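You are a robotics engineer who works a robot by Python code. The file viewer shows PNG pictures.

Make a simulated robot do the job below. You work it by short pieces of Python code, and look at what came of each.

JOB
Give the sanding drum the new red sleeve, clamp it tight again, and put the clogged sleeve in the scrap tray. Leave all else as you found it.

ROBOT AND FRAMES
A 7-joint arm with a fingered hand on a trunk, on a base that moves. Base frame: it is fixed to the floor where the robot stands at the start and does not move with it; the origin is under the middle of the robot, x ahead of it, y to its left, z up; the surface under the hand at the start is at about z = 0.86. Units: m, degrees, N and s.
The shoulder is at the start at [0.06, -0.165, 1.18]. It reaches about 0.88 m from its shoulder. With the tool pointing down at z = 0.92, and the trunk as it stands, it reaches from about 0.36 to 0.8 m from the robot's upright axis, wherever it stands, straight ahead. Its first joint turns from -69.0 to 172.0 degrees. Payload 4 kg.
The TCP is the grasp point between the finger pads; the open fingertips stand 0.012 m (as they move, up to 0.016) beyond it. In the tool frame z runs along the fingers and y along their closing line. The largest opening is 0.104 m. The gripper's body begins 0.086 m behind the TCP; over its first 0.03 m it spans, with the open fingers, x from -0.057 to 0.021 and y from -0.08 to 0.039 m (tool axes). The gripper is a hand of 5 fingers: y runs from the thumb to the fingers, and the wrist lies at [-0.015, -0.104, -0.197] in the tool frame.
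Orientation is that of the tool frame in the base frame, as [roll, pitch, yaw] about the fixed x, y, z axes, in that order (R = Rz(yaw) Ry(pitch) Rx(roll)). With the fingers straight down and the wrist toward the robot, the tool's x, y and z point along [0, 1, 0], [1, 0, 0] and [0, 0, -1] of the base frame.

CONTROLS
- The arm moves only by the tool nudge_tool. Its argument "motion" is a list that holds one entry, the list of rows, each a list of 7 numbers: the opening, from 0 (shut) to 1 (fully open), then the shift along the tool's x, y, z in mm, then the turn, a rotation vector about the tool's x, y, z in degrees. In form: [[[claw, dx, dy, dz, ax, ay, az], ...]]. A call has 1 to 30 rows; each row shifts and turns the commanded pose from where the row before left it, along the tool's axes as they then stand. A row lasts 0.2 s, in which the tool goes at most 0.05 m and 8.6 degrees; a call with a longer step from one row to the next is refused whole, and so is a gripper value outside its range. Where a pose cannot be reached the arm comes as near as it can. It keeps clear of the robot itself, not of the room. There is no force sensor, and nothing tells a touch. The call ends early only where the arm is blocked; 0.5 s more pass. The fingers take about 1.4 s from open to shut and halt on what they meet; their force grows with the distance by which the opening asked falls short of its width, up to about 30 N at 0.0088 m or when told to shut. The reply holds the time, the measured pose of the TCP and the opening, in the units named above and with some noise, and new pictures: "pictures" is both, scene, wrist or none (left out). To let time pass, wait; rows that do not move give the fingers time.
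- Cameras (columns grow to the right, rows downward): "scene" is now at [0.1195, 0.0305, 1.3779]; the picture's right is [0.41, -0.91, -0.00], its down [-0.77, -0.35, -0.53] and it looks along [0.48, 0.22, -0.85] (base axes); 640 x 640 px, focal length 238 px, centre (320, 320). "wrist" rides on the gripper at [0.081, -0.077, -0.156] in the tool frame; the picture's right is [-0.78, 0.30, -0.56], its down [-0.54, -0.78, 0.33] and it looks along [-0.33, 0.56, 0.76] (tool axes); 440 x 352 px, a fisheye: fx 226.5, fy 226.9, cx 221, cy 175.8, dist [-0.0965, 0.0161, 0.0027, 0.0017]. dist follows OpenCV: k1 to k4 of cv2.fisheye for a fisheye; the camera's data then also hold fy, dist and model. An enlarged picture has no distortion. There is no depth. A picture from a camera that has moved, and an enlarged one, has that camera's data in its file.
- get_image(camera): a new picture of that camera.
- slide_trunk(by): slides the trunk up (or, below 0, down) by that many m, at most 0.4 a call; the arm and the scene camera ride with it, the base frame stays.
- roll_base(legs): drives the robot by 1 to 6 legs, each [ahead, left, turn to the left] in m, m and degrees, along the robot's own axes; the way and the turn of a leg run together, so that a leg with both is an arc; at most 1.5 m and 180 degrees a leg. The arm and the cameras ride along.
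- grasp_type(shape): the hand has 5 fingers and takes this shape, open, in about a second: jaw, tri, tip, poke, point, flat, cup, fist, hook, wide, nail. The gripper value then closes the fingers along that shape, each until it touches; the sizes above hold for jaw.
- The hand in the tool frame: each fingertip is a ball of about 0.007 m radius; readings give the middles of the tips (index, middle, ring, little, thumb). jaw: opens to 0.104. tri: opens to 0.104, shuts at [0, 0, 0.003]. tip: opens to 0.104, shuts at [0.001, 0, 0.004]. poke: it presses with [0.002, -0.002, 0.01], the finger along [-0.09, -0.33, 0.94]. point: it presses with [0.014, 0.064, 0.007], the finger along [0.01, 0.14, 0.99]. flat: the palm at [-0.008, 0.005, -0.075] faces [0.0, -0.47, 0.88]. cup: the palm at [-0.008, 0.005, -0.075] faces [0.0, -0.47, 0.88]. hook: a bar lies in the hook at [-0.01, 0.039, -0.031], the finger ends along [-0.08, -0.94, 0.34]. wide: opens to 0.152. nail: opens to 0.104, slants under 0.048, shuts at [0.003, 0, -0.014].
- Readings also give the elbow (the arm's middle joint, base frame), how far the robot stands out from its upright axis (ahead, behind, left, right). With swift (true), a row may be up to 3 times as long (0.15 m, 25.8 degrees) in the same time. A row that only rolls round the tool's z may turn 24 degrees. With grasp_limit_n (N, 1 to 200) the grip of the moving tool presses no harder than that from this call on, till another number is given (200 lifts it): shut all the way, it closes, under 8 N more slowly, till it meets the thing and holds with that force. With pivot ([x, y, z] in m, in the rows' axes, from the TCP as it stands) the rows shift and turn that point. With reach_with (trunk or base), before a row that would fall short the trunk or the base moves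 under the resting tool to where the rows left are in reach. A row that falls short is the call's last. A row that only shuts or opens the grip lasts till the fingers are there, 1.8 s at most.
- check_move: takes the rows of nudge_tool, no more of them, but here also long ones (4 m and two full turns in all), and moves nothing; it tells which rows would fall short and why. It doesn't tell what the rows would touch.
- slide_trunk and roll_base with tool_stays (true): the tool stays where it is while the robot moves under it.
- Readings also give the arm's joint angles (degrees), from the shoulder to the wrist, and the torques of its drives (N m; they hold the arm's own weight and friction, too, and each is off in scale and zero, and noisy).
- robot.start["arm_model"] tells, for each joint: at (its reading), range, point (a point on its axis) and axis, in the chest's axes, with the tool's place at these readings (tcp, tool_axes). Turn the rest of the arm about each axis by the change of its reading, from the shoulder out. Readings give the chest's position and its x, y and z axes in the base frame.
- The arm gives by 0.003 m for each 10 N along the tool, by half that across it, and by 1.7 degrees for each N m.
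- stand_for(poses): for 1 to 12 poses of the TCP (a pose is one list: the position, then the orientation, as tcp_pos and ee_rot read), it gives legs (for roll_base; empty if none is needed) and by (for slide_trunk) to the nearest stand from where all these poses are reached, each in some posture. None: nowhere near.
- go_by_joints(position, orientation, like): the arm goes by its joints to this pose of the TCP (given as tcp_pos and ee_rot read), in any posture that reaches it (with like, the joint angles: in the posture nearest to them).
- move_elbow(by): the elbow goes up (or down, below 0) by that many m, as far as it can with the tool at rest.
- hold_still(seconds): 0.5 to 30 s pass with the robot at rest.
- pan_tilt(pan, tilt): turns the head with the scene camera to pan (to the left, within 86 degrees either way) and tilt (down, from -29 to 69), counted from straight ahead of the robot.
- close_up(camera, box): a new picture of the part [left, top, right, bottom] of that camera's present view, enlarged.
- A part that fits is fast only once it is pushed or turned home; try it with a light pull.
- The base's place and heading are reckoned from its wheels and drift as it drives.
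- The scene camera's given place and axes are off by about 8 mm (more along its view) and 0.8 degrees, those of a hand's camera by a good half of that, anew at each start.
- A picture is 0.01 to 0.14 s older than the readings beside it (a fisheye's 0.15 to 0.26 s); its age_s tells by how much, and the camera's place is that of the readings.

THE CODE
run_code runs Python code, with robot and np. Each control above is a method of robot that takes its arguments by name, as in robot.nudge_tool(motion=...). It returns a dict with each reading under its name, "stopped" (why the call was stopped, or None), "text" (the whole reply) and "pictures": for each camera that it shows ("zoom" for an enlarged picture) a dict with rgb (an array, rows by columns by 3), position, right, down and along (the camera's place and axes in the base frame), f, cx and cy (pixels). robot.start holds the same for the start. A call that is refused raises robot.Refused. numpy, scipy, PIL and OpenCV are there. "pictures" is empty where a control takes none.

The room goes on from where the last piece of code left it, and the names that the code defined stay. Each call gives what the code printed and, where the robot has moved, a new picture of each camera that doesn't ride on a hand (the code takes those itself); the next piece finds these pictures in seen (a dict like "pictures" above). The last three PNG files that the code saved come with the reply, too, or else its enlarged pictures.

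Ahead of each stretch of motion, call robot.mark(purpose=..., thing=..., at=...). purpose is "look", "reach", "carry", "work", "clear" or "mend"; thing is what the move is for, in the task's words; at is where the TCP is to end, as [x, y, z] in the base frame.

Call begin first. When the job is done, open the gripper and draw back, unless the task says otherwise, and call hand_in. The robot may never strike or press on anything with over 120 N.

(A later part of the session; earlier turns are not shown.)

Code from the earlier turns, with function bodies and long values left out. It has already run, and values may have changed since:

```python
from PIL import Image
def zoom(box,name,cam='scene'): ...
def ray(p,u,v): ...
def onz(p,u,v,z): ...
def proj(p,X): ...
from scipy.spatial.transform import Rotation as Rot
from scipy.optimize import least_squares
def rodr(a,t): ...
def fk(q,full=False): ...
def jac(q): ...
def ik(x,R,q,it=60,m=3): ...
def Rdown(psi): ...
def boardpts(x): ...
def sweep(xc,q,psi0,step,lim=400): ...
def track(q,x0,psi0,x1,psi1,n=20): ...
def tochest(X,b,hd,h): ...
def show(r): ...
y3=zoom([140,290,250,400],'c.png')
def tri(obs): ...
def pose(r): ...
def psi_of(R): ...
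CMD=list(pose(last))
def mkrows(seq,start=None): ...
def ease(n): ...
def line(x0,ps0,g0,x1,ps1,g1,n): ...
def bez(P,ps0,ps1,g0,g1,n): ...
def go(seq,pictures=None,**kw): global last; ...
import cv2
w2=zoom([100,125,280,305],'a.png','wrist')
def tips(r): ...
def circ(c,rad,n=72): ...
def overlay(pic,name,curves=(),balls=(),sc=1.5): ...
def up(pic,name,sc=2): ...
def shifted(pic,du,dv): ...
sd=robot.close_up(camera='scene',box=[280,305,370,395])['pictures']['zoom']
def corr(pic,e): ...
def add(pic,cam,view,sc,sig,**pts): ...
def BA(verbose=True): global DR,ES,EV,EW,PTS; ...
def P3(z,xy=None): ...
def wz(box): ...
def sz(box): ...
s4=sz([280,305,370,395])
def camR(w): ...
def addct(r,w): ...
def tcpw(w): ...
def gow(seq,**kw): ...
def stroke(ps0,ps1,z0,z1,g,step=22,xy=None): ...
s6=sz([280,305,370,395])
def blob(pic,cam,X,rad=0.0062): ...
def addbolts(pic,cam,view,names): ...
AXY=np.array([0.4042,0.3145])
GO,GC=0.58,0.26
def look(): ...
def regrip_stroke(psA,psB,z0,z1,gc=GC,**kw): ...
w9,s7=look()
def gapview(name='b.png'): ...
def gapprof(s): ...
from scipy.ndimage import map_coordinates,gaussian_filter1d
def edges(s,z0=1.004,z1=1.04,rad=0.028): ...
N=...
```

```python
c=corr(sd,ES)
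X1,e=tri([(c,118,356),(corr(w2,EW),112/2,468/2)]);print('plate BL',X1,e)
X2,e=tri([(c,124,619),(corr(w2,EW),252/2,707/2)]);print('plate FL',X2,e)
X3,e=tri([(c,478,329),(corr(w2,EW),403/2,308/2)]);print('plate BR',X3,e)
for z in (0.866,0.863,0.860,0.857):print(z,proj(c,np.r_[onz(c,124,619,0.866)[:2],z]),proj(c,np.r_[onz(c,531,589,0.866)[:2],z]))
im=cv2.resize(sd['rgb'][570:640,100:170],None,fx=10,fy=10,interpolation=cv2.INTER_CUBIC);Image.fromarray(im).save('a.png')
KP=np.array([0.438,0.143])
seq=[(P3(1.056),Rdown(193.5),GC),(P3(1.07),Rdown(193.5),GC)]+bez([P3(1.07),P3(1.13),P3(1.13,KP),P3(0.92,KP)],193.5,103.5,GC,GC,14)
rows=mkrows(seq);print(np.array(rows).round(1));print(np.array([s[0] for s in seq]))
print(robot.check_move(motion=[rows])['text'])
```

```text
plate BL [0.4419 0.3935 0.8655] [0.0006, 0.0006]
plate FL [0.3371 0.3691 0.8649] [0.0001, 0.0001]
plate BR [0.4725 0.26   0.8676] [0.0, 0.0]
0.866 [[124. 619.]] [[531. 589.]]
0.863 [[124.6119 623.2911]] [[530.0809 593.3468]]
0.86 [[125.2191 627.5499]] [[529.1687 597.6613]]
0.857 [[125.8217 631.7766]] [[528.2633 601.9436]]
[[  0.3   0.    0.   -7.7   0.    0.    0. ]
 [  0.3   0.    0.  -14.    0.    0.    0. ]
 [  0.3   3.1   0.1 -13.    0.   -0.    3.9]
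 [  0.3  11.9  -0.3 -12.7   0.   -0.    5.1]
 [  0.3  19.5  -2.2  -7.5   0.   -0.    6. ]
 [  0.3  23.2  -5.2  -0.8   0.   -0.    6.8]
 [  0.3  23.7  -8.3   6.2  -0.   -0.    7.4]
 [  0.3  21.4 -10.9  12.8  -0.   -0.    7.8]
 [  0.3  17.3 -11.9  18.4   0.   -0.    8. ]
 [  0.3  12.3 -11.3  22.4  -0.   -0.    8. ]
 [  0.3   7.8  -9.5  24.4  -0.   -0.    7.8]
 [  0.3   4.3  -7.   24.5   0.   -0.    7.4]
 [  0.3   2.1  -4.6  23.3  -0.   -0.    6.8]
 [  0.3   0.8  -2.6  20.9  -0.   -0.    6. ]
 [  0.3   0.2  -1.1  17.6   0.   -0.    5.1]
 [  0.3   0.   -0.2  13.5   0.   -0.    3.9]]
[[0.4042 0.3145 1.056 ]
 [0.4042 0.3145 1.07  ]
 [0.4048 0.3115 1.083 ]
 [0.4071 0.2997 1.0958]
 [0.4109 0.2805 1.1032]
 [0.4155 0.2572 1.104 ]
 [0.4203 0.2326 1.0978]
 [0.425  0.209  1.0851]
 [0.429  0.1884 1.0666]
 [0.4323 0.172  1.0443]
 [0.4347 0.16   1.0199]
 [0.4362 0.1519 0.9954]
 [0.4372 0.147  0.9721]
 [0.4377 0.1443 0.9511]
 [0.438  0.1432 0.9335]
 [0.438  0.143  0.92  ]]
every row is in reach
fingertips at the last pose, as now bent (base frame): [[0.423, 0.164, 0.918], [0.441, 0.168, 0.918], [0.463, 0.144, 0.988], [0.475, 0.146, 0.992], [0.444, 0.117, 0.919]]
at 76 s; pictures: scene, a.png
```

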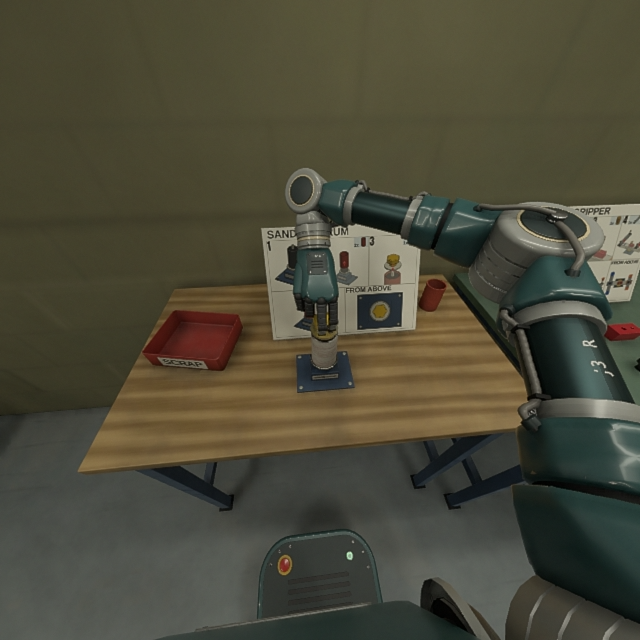

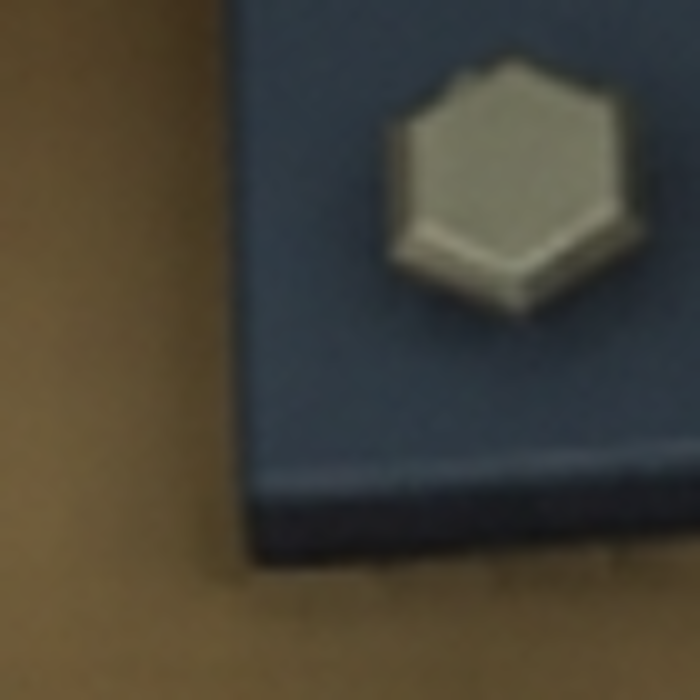

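```python
robot.mark(purpose='carry',thing='clamp knob: set it aside on the table',at=list(P3(0.887,KP)))
seq=[(P3(1.055),Rdown(193.5),GC),(P3(1.068),Rdown(193.5),GC)]+bez([P3(1.068),P3(1.125),P3(1.125,KP),P3(0.896,KP)],193.5,103.5,GC,GC,14)
seq+=[seq[-1]]
r=go(seq);print(r['fingertips'])
wk=wz([115,115,295,295]);uv=proj(corr(seen['scene'],ES),P3(0.88,KP))[0];print(uv)
sk=sz([uv[0]-30,uv[1]-30,uv[0]+30,uv[1]+30]);sdr=sz([295,305,355,365])
x=np.array(r['tcp_pos'])
cur=[circ(P3(0.896-0.027,KP),0.028),circ(P3(0.896-0.022,KP),0.028)]
overlay(corr(wk,EW),'a.png',cur,tips(r),2);overlay(corr(sk,ES),'b.png',cur,tips(r));up(sdr,'c.png',1.5)
```

```text
t 80.0 pos [0.4387 0.1413 0.8993] psi 103.4 err mm [ 0.7 -1.7  3.3] rot [ 0.12 -0.07 -0.1 ] w 0.0327
   q [90.6, 68.2, -105.1, 99.2, 124.0, -59.5, -72.5] tq [11.43, 0.24, 7.32, 0.71, 0.67, 0.23, 0.06] chest z 1.1816
[[0.0086, 0.0237, 0.0041], [-0.0091, 0.0239, 0.0036], [-0.0251, -0.0049, -0.0662], [-0.037, -0.0052, -0.0699], [0.0004, -0.0261, 0.0037]]
[393.0114 364.3713]
at 80 s; pictures: scene, a.png, b.png, c.png
```

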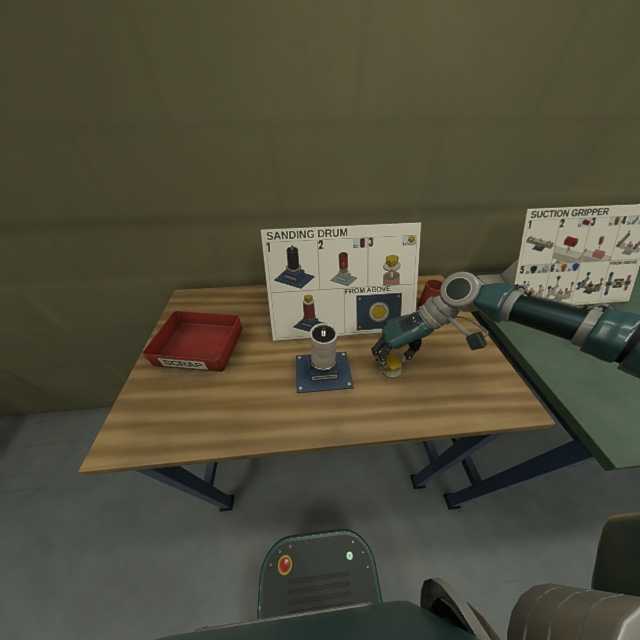

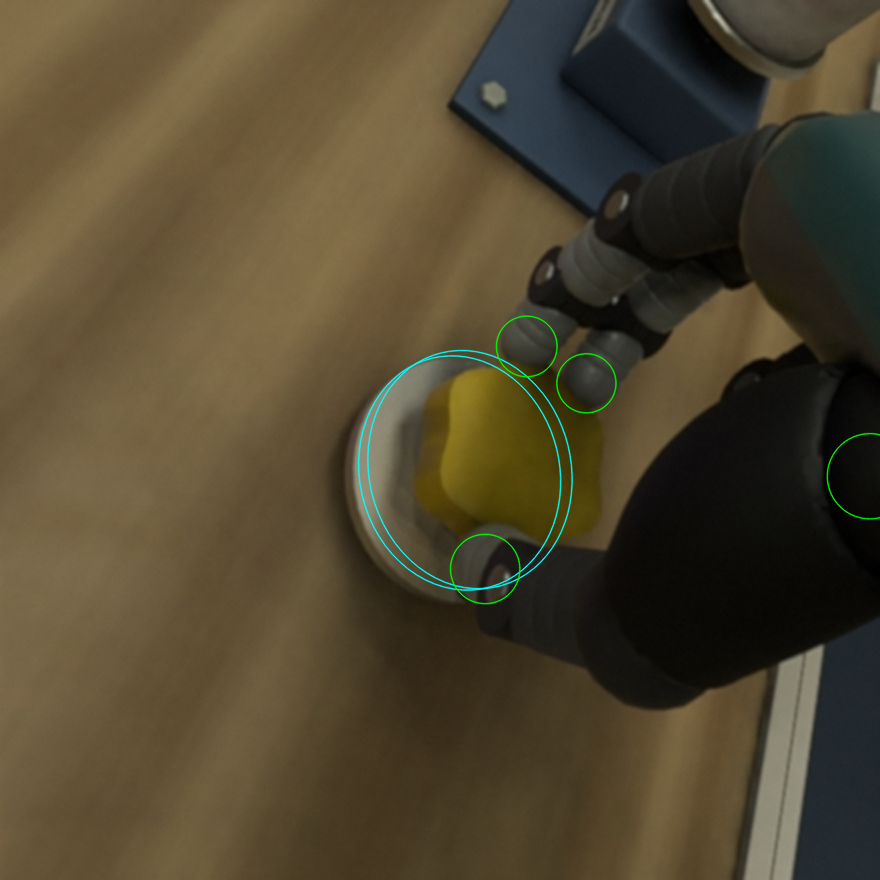

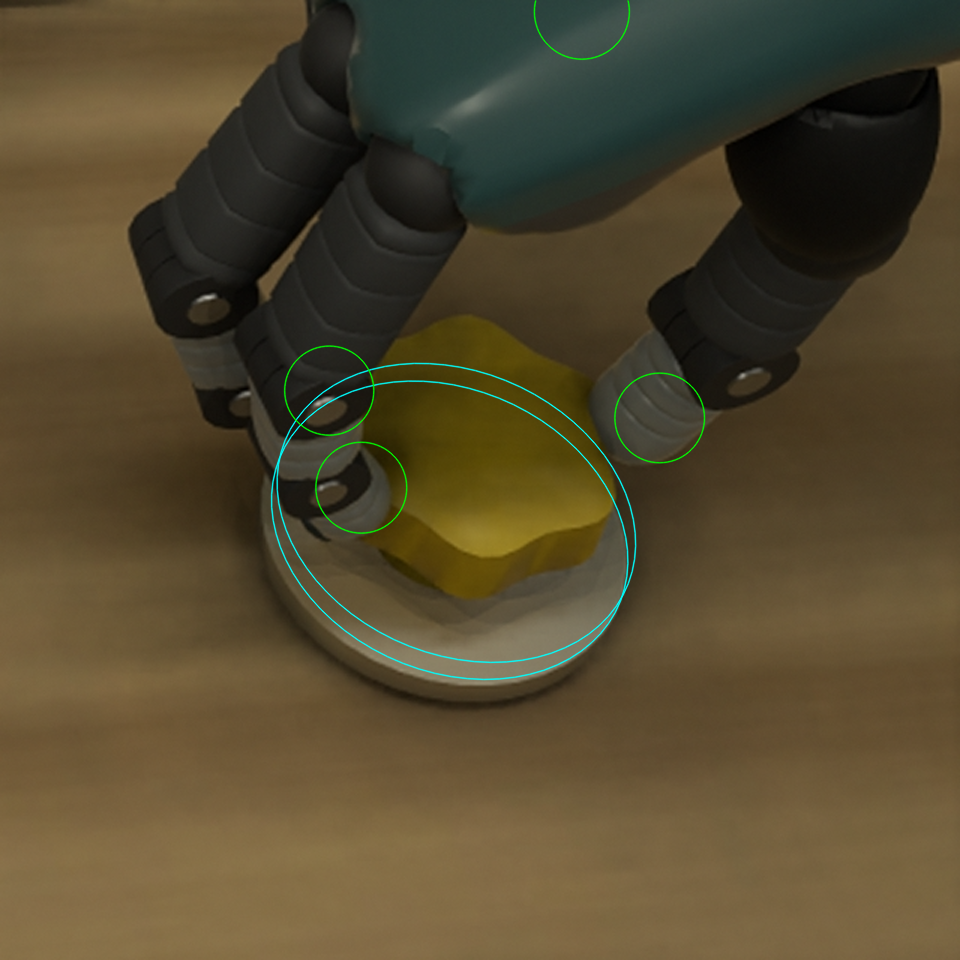

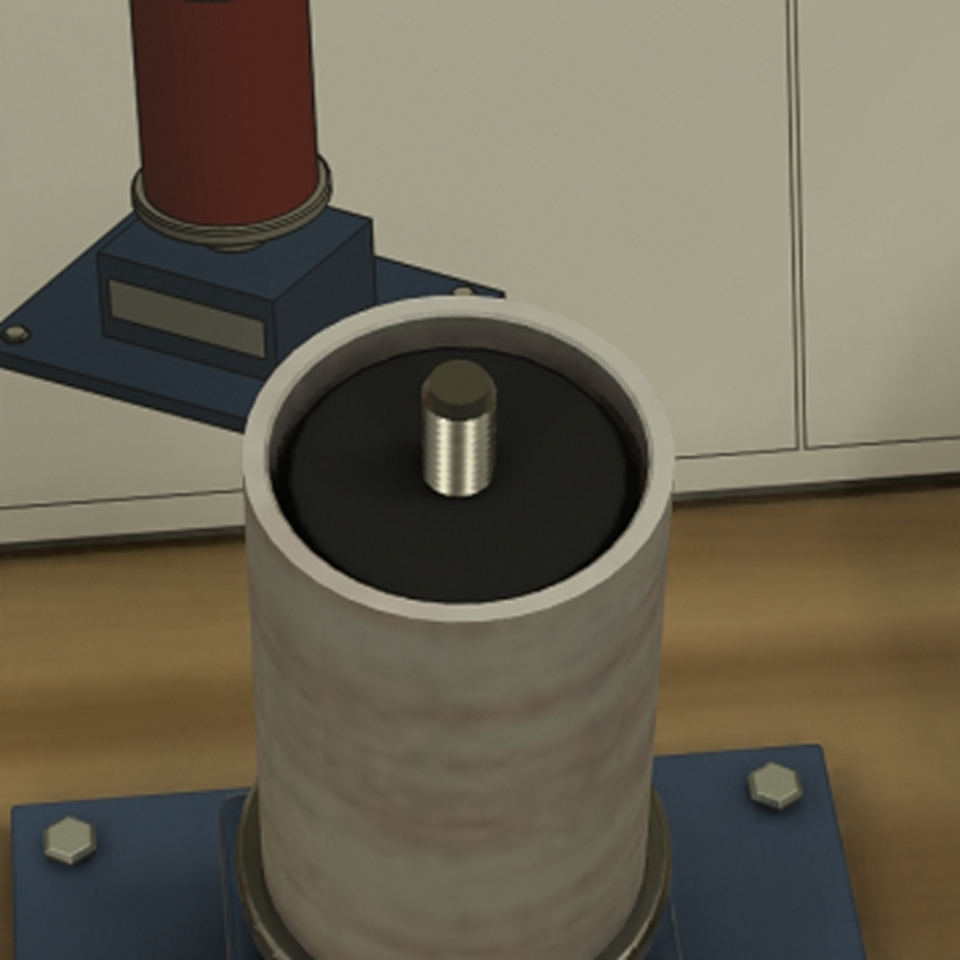

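```python
r=robot.hold_still(seconds=0.5);last=r;show(r);print(r['fingertips'])
wk=wz([170,165,255,250]);sk=sz([373,344,413,384])
up(wk,'a.png',2);up(sk,'b.png',1.5)
def fit_edges(pic,c,rad,a0,a1,search=0.0015,n=40,pol=0,chan=None,Rm=None):
    a=np.radians(np.linspace(a0,a1,n));U=np.c_[np.cos(a),np.sin(a),0*a];T=np.c_[-np.sin(a),np.cos(a),0*a]
    if Rm is not None:U=U@Rm.T;T=T@Rm.T
    X=c+rad*U;uv=proj(pic,X);t=proj(pic,X+1e-4*T)-uv;t/=np.linalg.norm(t,axis=1)[:,None];nr=np.c_[t[:,1],-t[:,0]]
    nr*=np.sign(((proj(pic,X+1e-4*U)-uv)*nr).sum(1))[:,None]
    sp=search*pic['f']/((c-pic['position'])@pic['along']);ss=np.arange(-sp,sp,0.2);im=pic['rgb'].astype(float);out=[]
    for i in range(n):
        pr=0
        for o in (-1,0,1):
            Q=uv[i]+np.outer(ss,nr[i])+o*t[i]
            pr=pr+np.stack([map_coordinates(im[...,k],[Q[:,1]-.5,Q[:,0]-.5],order=1,mode='nearest') for k in range(3)],1)/3
        d=gaussian_filter1d(pr,4,axis=0,order=1,mode='nearest')
        g=(d@np.array(chan if chan is not None else [1,1,1]))*pol if pol else np.linalg.norm(d,axis=1)
        j=g.argmax()
        if 0<j<len(ss)-1:out.append(uv[i]+ss[j]*nr[i])
    return np.array(out)
```

```text
{'stopped': None, 'time': 80.5, 'tcp_pos': [0.4387, 0.1417, 0.8996], 'ee_rot': [179.9, 0.2, -166.5], 'grip_width': 0.0327, 'joint angles': [90.6, 68.2, -105.1, 99.2, 124.0, -59.4, -72.6], 'joint torques': [12.21, 0.11, 7.27, 0.46, 0.81, 0.19, 0.01], 'robot x, y, heading': [-0.0714, 0.2481, 13.7], 'chest position': [-0.07, 0.2481, 1.1816]}
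[[0.0086, 0.0237, 0.0041], [-0.0091, 0.0239, 0.0036], [-0.0251, -0.0049, -0.0662], [-0.037, -0.0052, -0.0699], [0.0004, -0.0261, 0.0037]]
at 80 s; pictures: scene, a.png, b.png
```

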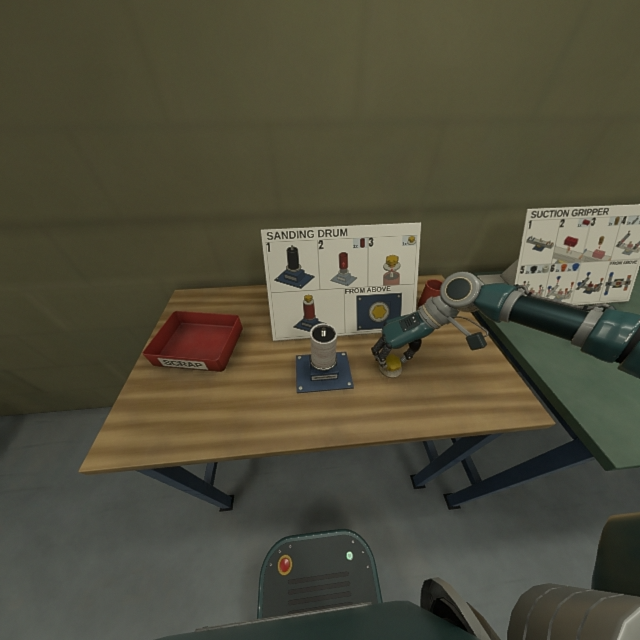

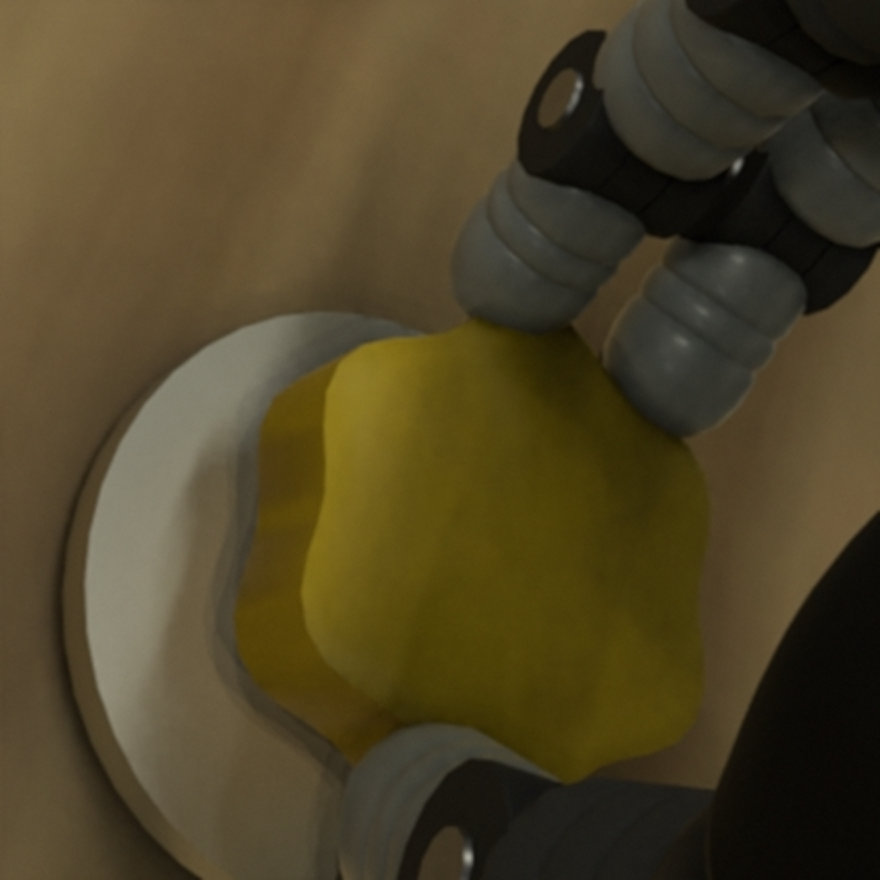

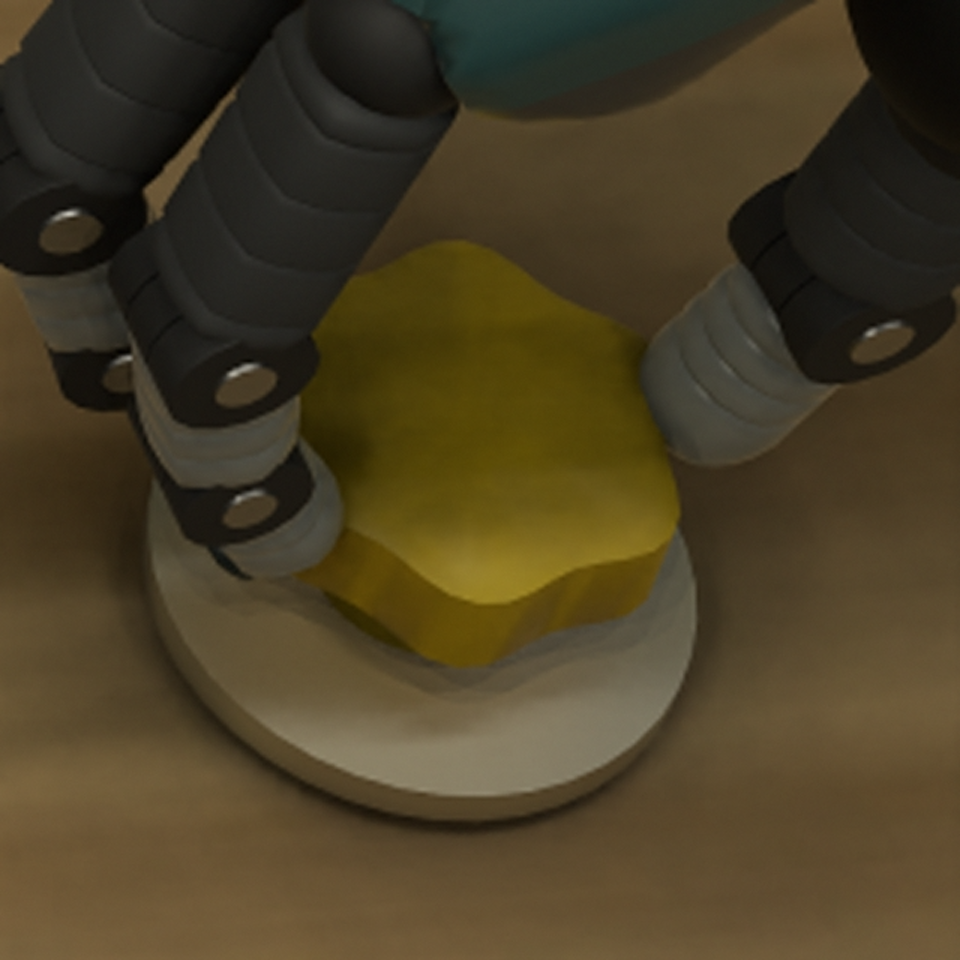

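```python
def circ_res(pic,pts,c,rad,Rm=None):
    # distance (m, at the object) of edge points from a projected circle
    a=np.linspace(0,2*np.pi,721);U=np.c_[np.cos(a),np.sin(a),0*a]
    if Rm is not None:U=U@Rm.T
    C=proj(pic,c+rad*U);cc=C.mean(0);out=[]
    for q in pts:
        j=np.linalg.norm(C[:-1]-q,axis=1).argmin();t=C[j+1]-C[j-1 if j else -2];t/=np.linalg.norm(t);n=np.array([t[1],-t[0]])
        n*=np.sign(n@(C[j]-cc));out.append(n@(q-C[j]))
    return np.array(out)/pic['f']*((c-pic['position'])@pic['along'])
cw,cs=corr(wk,EW),corr(sk,ES)
pw=np.array([(420,333),(310,312),(220,343),(150,402),(104,485),(85,575),(100,690),(150,800),(210,870)])/2
ps=np.array([(153,520),(175,620),(250,715),(350,772),(470,797),(590,770),(665,700),(697,610),(682,535)])/1.5
f=lambda x:np.r_[circ_res(cw,pw,x[:3],x[3]),circ_res(cs,ps,x[:3],x[3])]*1000
s=least_squares(f,[0.438,0.143,0.868,0.028],x_scale=1e-3);print('washer top',s.x,s.fun.round(2))
print('knob top',tri([(cw,510/2,555/2),(cs,468/1.5,420/1.5)]))
print(tips(r)); print(tcpw(wk))
print('thumb',tri([(cw,440/2,820/2),(cs,713/1.5,398/1.5)]),'index',tri([(cw,522/2,262/2),(cs,275/1.5,510/1.5)]))
```

```text
washer top [0.4399 0.1436 0.8656 0.029 ] [ 0.27  0.5   0.13  0.18  0.19  0.3   0.05  0.28  0.84 -0.54 -0.16  0.1  -0.1  -0.12 -0.55 -1.03 -0.2  -0.08]
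knob top (array([0.4404, 0.1441, 0.891 ]), [0.0001, 0.0001])
[[0.4248 0.1627 0.8955]
 [0.442  0.1671 0.8961]
 [0.4641 0.1426 0.9659]
 [0.4757 0.1451 0.9696]
 [0.4444 0.1162 0.8959]]
(array([0.438 , 0.1413, 0.9003]), array([[-0.9724, -0.2332,  0.0022],
       [-0.2332,  0.9724,  0.0023],
       [-0.0027,  0.0017, -1.    ]]))
thumb (array([0.4458, 0.1194, 0.8937]), [0.0007, 0.0007]) index (array([0.4241, 0.1653, 0.8944]), [0.0002, 0.0002])
at 80 s; pictures: none, as the robot has not moved
```

```python
KPOS=np.array([0.4400,0.1438])
c=corr(sdr,ES)
def fitc(pic,pts,x0,free):
    x0=np.array(x0,float)
    def f(v):
        x=x0.copy();x[free]=v;return circ_res(pic,pts,x[:3],x[3])*1000
    s=least_squares(f,x0[free],x_scale=1e-3,loss='soft_l1',f_scale=0.15);x0[free]=s.x
    return x0,round(float(np.std(s.fun)),2)
e=fit_edges(c,P3(1.0112),0.0285,0,360,0.001,60);print('rim outer',fitc(c,e,[*AXY,1.0112,0.028],[1,2,3]))
e=fit_edges(c,P3(1.0112),0.025,100,280,0.0012,40,pol=1);print('rim inner',fitc(c,e,[*AXY,1.0112,0.025],[3]))
pts=np.array([(288,475),(305,415),(370,367),(460,347),(545,362),(608,405),(630,465)])/1.5
print('drum top',fitc(c,pts,[*AXY,1.005,0.023],[1,2,3]))
for v in (385,470):
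    o,d=ray(c,459/1.5,v/1.5);t=(AXY[0]-o[0])/d[0];print('stud',o+t*d)
c2=corr(sd,ES);pts=np.array([(232,395),(250,425),(283,443),(318,447),(360,438),(390,413),(401,385)])
print('sleeve foot',fitc(c2,pts,[*AXY,0.92,0.028],[2]))
cw=corr(y3,ES);print('tray',[onz(cw,*uv,0.912) for uv in [(20,360),(457,402),(578,143),(210,117)]],[onz(cw,*uv,0.86) for uv in [(80,435),(492,469),(603,217)]])
overlay(c,'a.png',[circ(P3(1.0112),0.028),circ(P3(1.0112),0.025),circ(P3(1.005),0.024),circ(P3(1.021),0.005)])
```

```text
rim outer (array([0.4042, 0.3144, 1.0121, 0.0286]), 0.04)
rim inner (array([0.4042, 0.3145, 1.0112, 0.0251]), 0.1)
drum top (array([0.4042, 0.3142, 1.0081, 0.0229]), 0.26)
stud [0.4042 0.3144 1.0253]
stud [0.4042 0.3143 1.0085]
sleeve foot (array([0.4042, 0.3145, 0.9208, 0.028 ]), 0.47)
tray [array([0.3614, 0.7627, 0.912 ]), array([0.3683, 0.5688, 0.912 ]), array([0.5226, 0.5776, 0.912 ]), array([0.5133, 0.7677, 0.912 ])] [array([0.3584, 0.7611, 0.86  ]), array([0.3688, 0.5694, 0.86  ]), array([0.5209, 0.5765, 0.86  ])]
at 80 s; pictures: a.png
```

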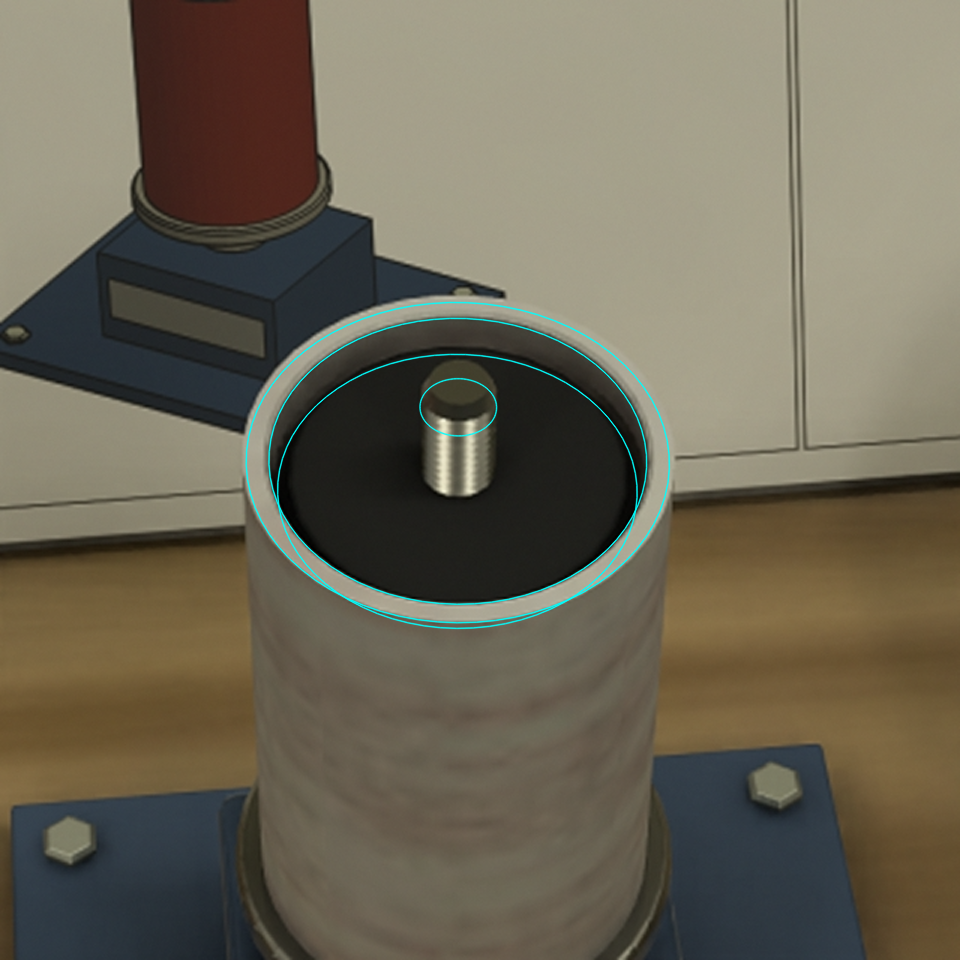

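```python
CMD[0]=np.array([0.4385,0.1425,0.8985]);xk=CMD[0][:2].copy()
robot.mark(purpose='clear',thing='clamp knob',at=list(P3(0.897,xk)))
r=go([(P3(0.897,xk),Rdown(103.5),GC),(P3(0.897,xk),Rdown(103.5),0.55)])
robot.mark(purpose='reach',thing='clogged sleeve',at=list(P3(0.994)))
seq=bez([P3(0.897,xk),P3(1.08,xk),P3(1.16),P3(1.035)],103.5,73.5,0.55,0.76,11)
seq+=[(P3(z),Rdown(73.5),0.76) for z in (1.016,1.001,0.994,0.994)]
print(np.array([s[0] for s in seq]))
r=go(seq);print(r['fingertips'])
wk=wz([115,115,295,295]);sk=sz([290,300,425,435])
cur=[circ(P3(1.012),0.0285),circ(P3(0.8656,KPOS),0.0285)]
overlay(corr(wk,EW),'a.png',cur,tips(r),2);overlay(corr(sk,ES),'b.png',cur,tips(r))
```

```text
t 82.3 pos [0.4377 0.1413 0.8985] psi 103.5 err mm [-0.8 -1.2  1.5] rot [ 0.14 -0.17  0.  ] w 0.0577
   q [90.3, 68.0, -105.1, 98.9, 124.0, -59.2, -72.9] tq [11.5, -0.06, 6.98, 0.29, 0.71, 0.2, 0.03] chest z 1.1816
[[0.4384 0.1432 0.9166]
 [0.4377 0.1463 0.9429]
 [0.4363 0.1535 0.974 ]
 [0.4337 0.1664 1.0073]
 [0.4299 0.1857 1.04  ]
 [0.4247 0.2115 1.0686]
 [0.4185 0.2428 1.0892]
 [0.4117 0.2771 1.0949]
 [0.4064 0.3032 1.0789]
 [0.4045 0.3129 1.0545]
 [0.4042 0.3145 1.035 ]
 [0.4042 0.3145 1.016 ]
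 [0.4042 0.3145 1.001 ]
 [0.4042 0.3145 0.994 ]
 [0.4042 0.3145 0.994 ]]
t 85.5 pos [0.4037 0.3154 0.9959] psi 73.5 err mm [-0.5  0.9  1.9] rot [ 0.12  0.07 -0.  ] w 0.0794
   q [109.7, 51.7, -111.5, 117.9, 94.6, -42.4, 5.5] tq [12.3, -1.12, 6.68, -0.9, -0.13, 0.83, -0.01] chest z 1.1815
[[0.0091, 0.0461, 0.0046], [-0.0076, 0.0459, 0.0038], [-0.0249, -0.0064, -0.0549], [-0.0361, -0.0076, -0.0618], [0.0006, -0.0467, 0.0031]]
at 86 s; pictures: scene, a.png, b.png
```

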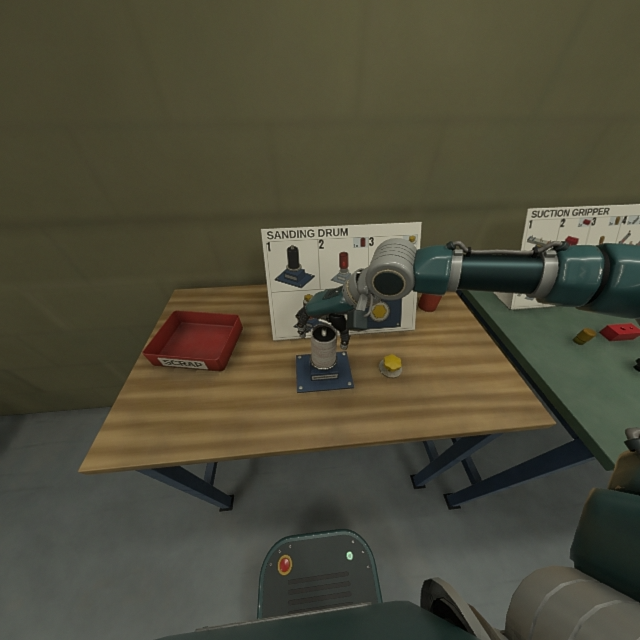

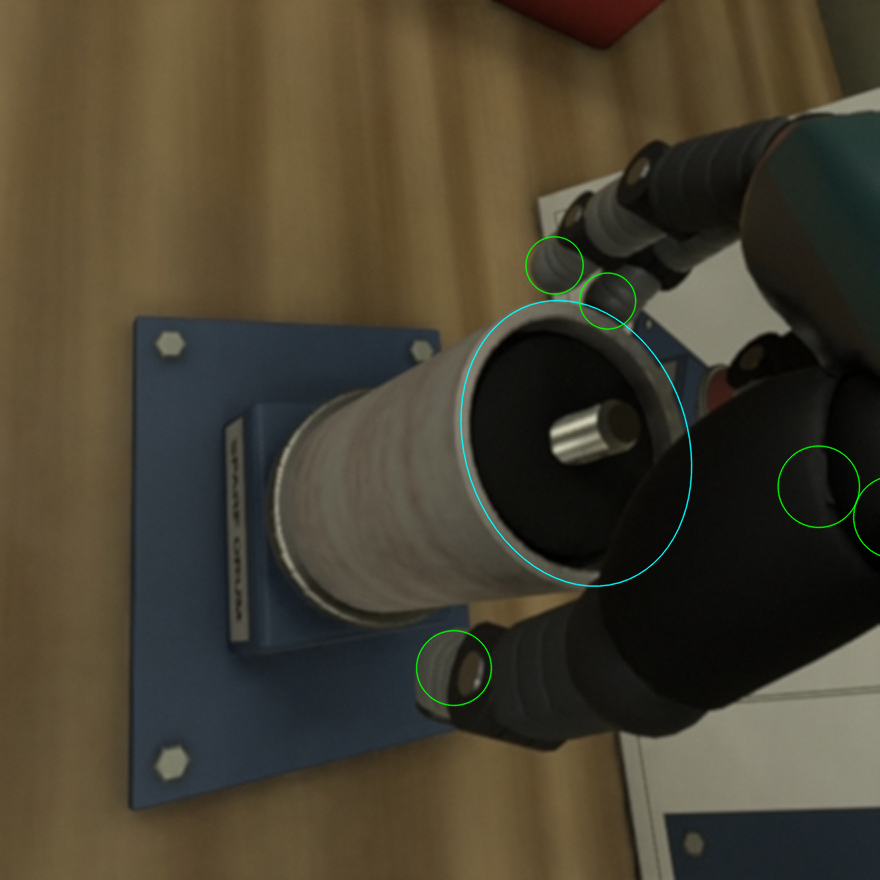

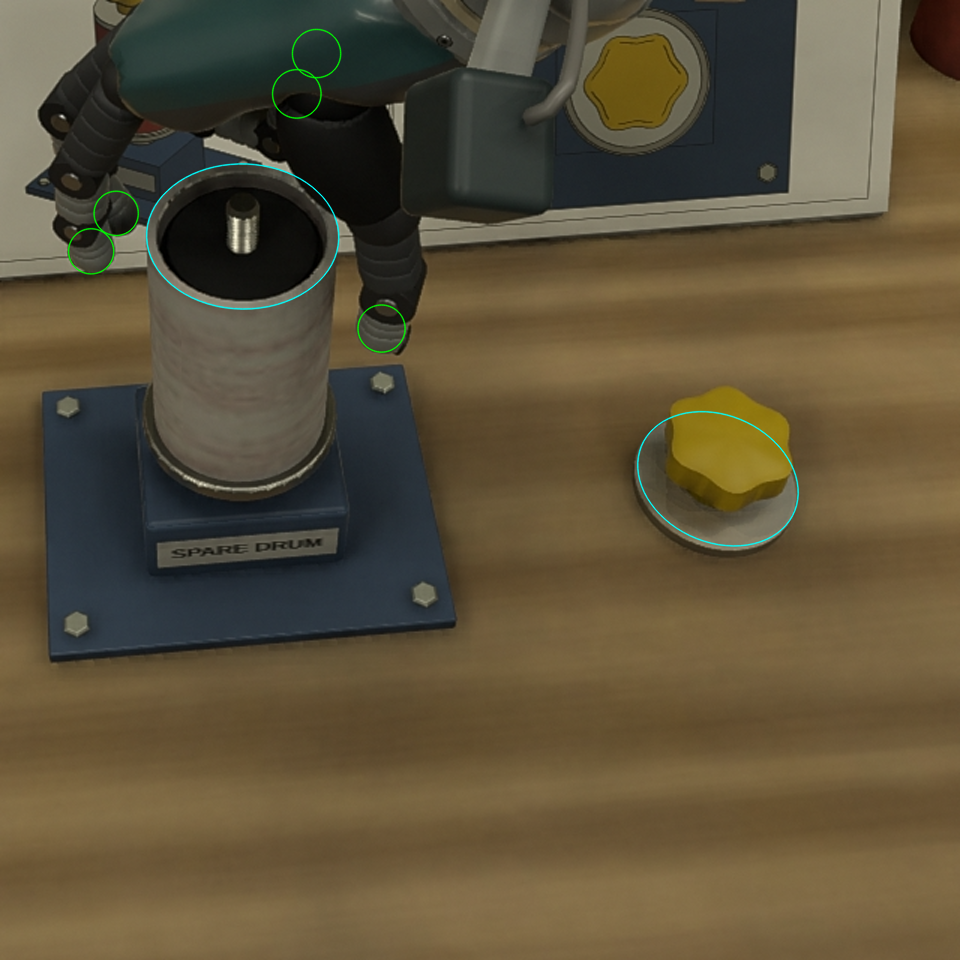

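```python
GS=0.40
robot.mark(purpose='work',thing='clogged sleeve: pull it off the drum',at=list(P3(1.112)))
r=go([(P3(0.994),Rdown(73.5),GS)]);print(r['fingertips'])
wg=wz([115,115,295,295])
r=go([(P3(z),Rdown(73.5),GS) for z in (0.997,1.003,1.012,1.024,1.039,1.056,1.073,1.089,1.103,1.112,1.112)]);print(r['fingertips'])
wk=wz([115,115,295,295]);sk=sz([275,270,375,370])
up(wg,'a.png',2);up(wk,'b.png',2);up(sk,'c.png',1.5)
```

```text
t 86.6 pos [0.4039 0.315  0.9958] psi 73.6 err mm [-0.3  0.5  1.8] rot [0.12 0.07 0.1 ] w 0.0494
   q [109.7, 51.7, -111.5, 117.9, 94.6, -42.4, 5.4] tq [12.53, -1.64, 7.0, -1.04, -0.05, 0.81, 0.02] chest z 1.1815
[[0.0089, 0.0314, 0.0032], [-0.0092, 0.0305, 0.0046], [-0.0252, -0.0069, -0.0568], [-0.0352, -0.0086, -0.0627], [0.0, -0.034, 0.0028]]
t 89.3 pos [0.4021 0.3151 1.1121] psi 73.6 err mm [-2.1  0.6  0.1] rot [ 0.1  -0.03  0.1 ] w 0.0469
   q [119.8, 51.0, -103.3, 113.5, 109.9, -55.0, 1.5] tq [12.71, -2.94, 7.13, -2.88, 0.08, 0.74, 0.02] chest z 1.1812
[[0.0082, 0.0301, 0.0044], [-0.0092, 0.0305, 0.0046], [-0.0269, -0.0042, -0.0662], [-0.0371, -0.0059, -0.0698], [-0.0002, -0.0346, 0.0031]]
at 89 s; pictures: scene, a.png, b.png, c.png
```

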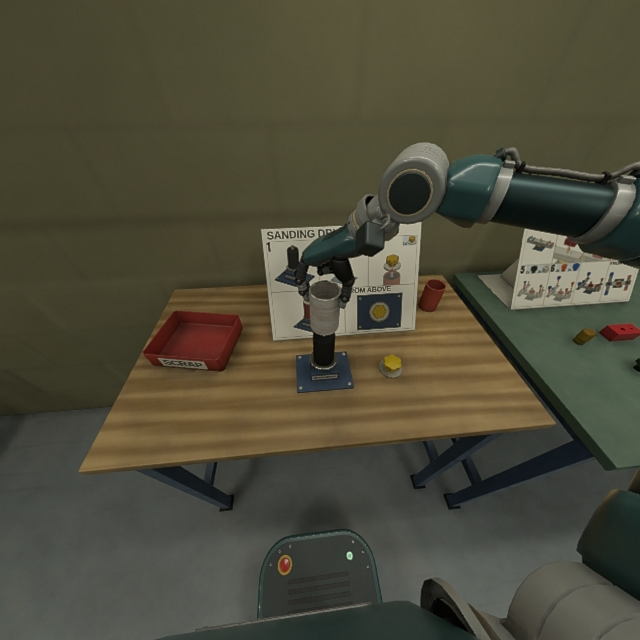

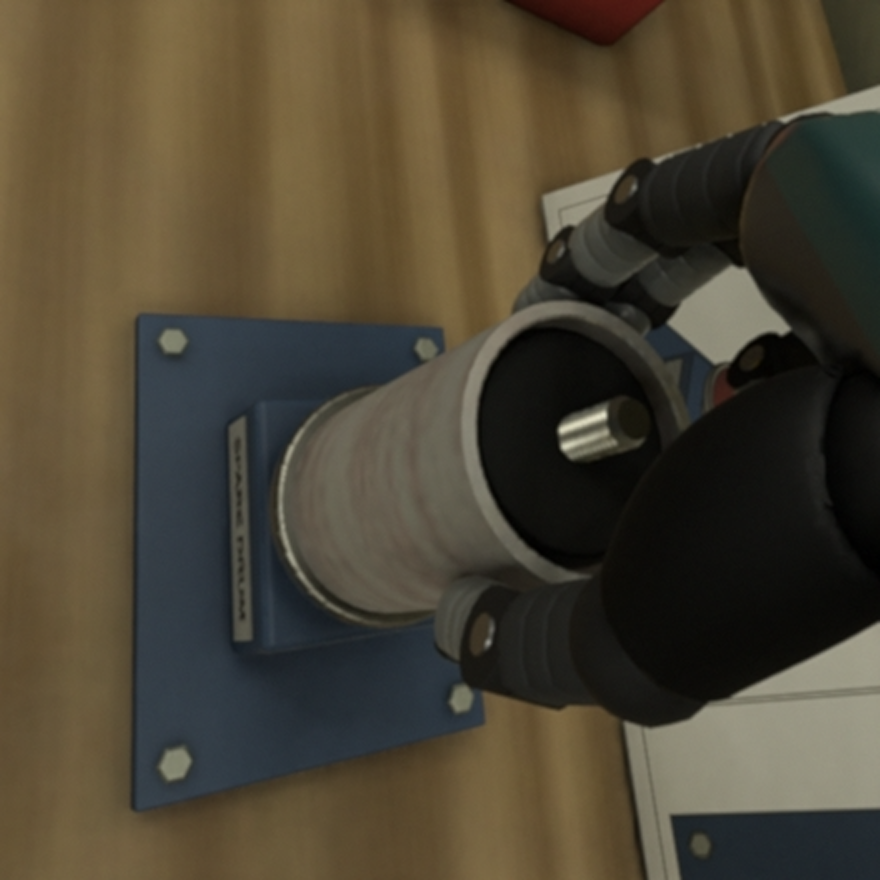

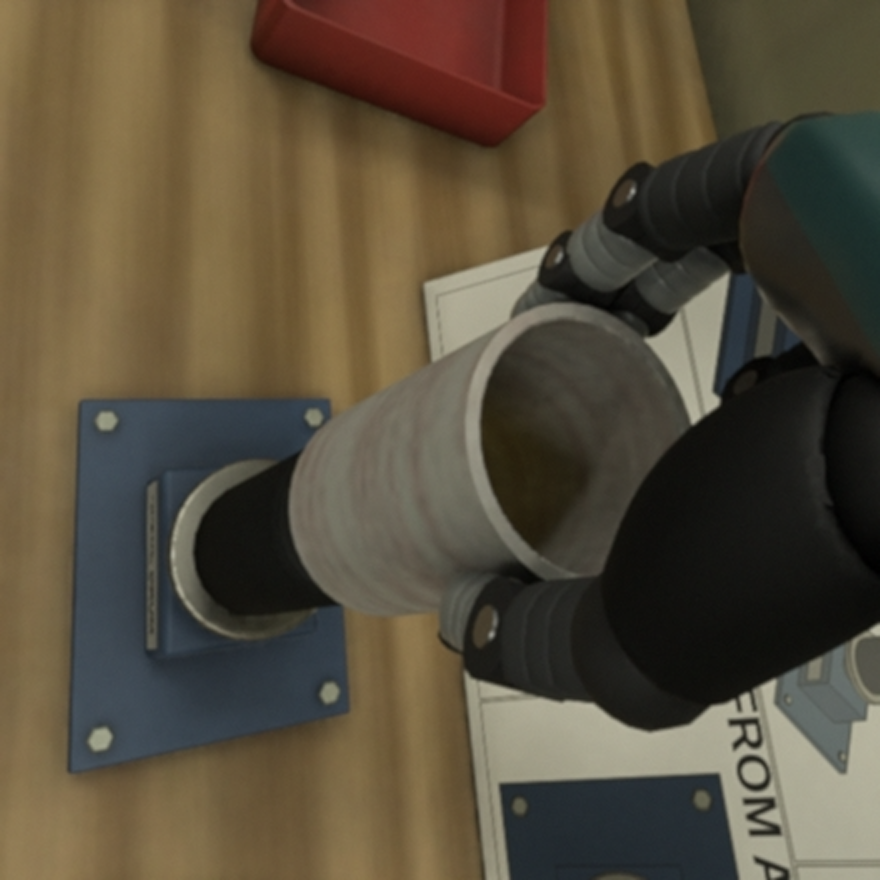

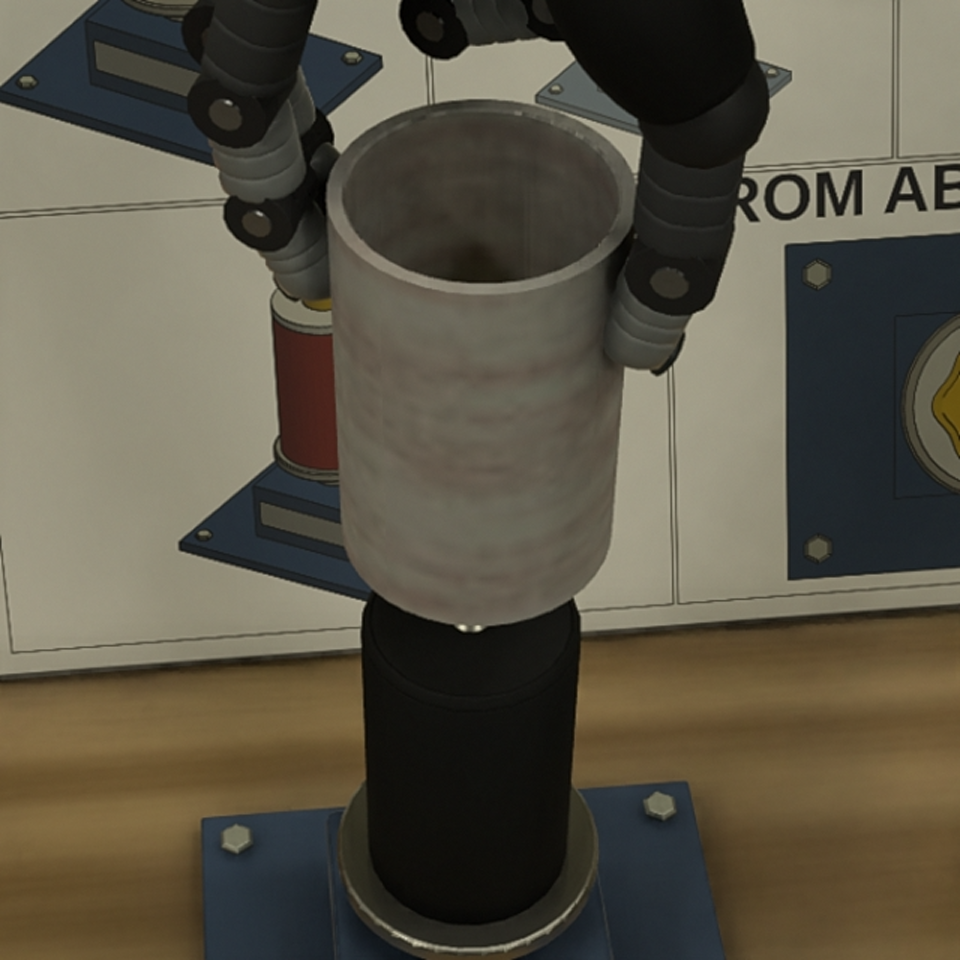

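```python
def cylR(tx,ty): return Rot.from_rotvec([tx,ty,0]).as_matrix()
def cyl_curves(x,H=0.09,rad=0.0285):
    Rm=cylR(x[3],x[4]);a=np.linspace(0,2*np.pi,73);U=np.c_[np.cos(a),np.sin(a),0*a]@Rm.T
    return [x[:3]+rad*U,x[:3]+H*Rm[:,2]+rad*U]
def azim(pic,X): d=pic['position']-X;return np.degrees(np.arctan2(d[1],d[0]))
def sil_pts(pic,x,side,h0,h1,search,rad=0.0285,n=14):
    ax=cylR(x[3],x[4])[:,2];d=pic['position']-x[:3];d=d-ax*(d@ax);L=np.linalg.norm(d);d/=L;e=np.cross(ax,d)*side
    u=d*rad/L+e*np.sqrt(1-(rad/L)**2);X=x[:3]+rad*u+np.outer(np.linspace(h0,h1,n),ax)
    uv=proj(pic,X);t=uv[-1]-uv[0];t/=np.linalg.norm(t);nr=np.array([t[1],-t[0]])
    sp=search*pic['f']/((x[:3]-pic['position'])@pic['along']);ss=np.arange(-sp,sp,0.2);im=pic['rgb'].astype(float);out=[]
    for q in uv:
        pr=0
        for o in (-1,0,1):
            Q=q+np.outer(ss,nr)+o*t;pr=pr+np.stack([map_coordinates(im[...,k],[Q[:,1]-.5,Q[:,0]-.5],order=1,mode='nearest') for k in range(3)],1)
        j=np.linalg.norm(gaussian_filter1d(pr,4,axis=0,order=1,mode='nearest'),axis=1).argmax()
        if 0<j<len(ss)-1:out.append(q+ss[j]*nr)
    return np.array(out)
def sil_res(pic,pts,x,rad=0.0285):
    ax=cylR(x[3],x[4])[:,2];out=[]
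    for u,v in pts:
        o,d=ray(pic,u,v);n=np.cross(d,ax);out.append(abs((o-x[:3])@n)/np.linalg.norm(n)-rad)
    return np.array(out)
cs,cw=corr(sk,ES),corr(wk,EW)
E=[(cs,0.09,np.array([(328,200),(400,113),(485,99),(580,122),(634,185)])/1.5),(cs,0,np.array([(346,555),(380,598),(430,622),(475,627),(540,616),(590,585),(609,550)])/1.5),
   (cw,0.09,np.array([(505,325),(560,303),(620,322),(670,378),(466,420),(478,495),(520,556)])/2),(cw,0,np.array([(300,455),(289,505),(303,565),(340,605),(385,616)])/2)]
f=lambda x:np.concatenate([circ_res(pc,pts,x[:3]+h*cylR(x[3],x[4])[:,2],0.0285,cylR(x[3],x[4])) for pc,h,pts in E])*1000
s=least_squares(f,[*AXY,1.038,0,0],x_scale=[1e-3]*3+[1e-2]*2);print(s.x,np.degrees(s.x[3:]),s.fun.round(1))
x,R=pose(last);print('bottom in tool',R.T@(s.x[:3]-x),'axis in tool',R.T@cylR(*s.x[3:])[:,2])
TP=np.array([0.44,0.662])
robot.mark(purpose='carry',thing='clogged sleeve to the scrap tray',at=list(P3(0.937,TP)))
seq=bez([CMD[0],P3(1.13,[0.41,0.45]),P3(1.11,TP),P3(0.947,TP)],73.5,50,GS,GS,14);seq+=[seq[-1]]
print(np.array([q[0] for q in seq]));print(robot.check_move(motion=[mkrows(seq)])['text'])
```

```text
[ 0.4039  0.3136  1.0378 -0.0082  0.0135] [-0.4702  0.7715] [-0.5 -0.5 -0.4 -0.3 -0.1  0.1 -0.   0.  -0.2 -0.2  0.1 -0.  -0.   0.3  0.5  0.5 -0.2  0.2  0.   0.2 -0.3 -0.   0.4  0.1]
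bottom in tool [-0.0021 -0.001   0.0743] axis in tool [-0.0106  0.0134 -0.9999]
[[0.4051 0.3332 1.1142]
 [0.4066 0.3576 1.1162]
 [0.4088 0.3869 1.1173]
 [0.4117 0.42   1.117 ]
 [0.4151 0.4558 1.1145]
 [0.4191 0.4932 1.1091]
 [0.4233 0.5308 1.1   ]
 [0.4276 0.567  1.0865]
 [0.4317 0.5998 1.0678]
 [0.4352 0.6267 1.0442]
 [0.4377 0.6456 1.0171]
 [0.4392 0.6564 0.9899]
 [0.4399 0.661  0.9658]
 [0.44   0.662  0.947 ]
 [0.44   0.662  0.947 ]]
every row is in reach
fingertips at the last pose, as now bent (base frame): [[0.451, 0.691, 0.943], [0.466, 0.68, 0.943], [0.456, 0.643, 1.013], [0.463, 0.634, 1.017], [0.416, 0.636, 0.944]]
at 89 s; pictures: scene
```

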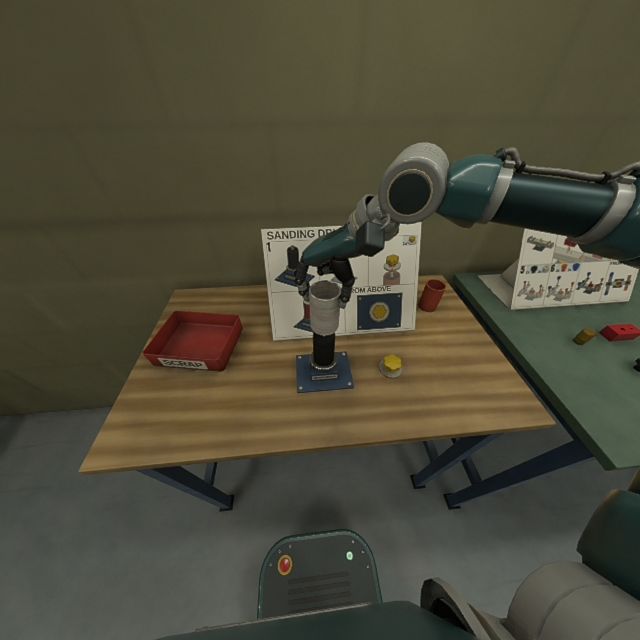

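```python
r=go(seq);print(r['fingertips'],r['elbow'])
wk=wz([115,115,295,295]);sk=sz([140,280,250,390])
up(wk,'b.png',2);up(sk,'c.png',1.5)
```

```text
t 93.3 pos [0.4382 0.6624 0.9478] psi 50.1 err mm [-1.8  0.4  0.8] rot [-0.22  0.05  0.1 ] w 0.0467
   q [90.6, -9.4, -98.3, 61.3, 69.5, -53.9, 44.0] tq [18.26, 0.69, 6.51, -0.22, -0.43, 0.53, 0.04] chest z 1.1842
[[0.0082, 0.0301, 0.0044], [-0.0092, 0.0305, 0.0046], [-0.0269, -0.0042, -0.0662], [-0.0371, -0.0059, -0.0698], [-0.0002, -0.0346, 0.0031]] [0.3298, 0.2586, 1.1864]
at 93 s; pictures: scene, b.png, c.png
```

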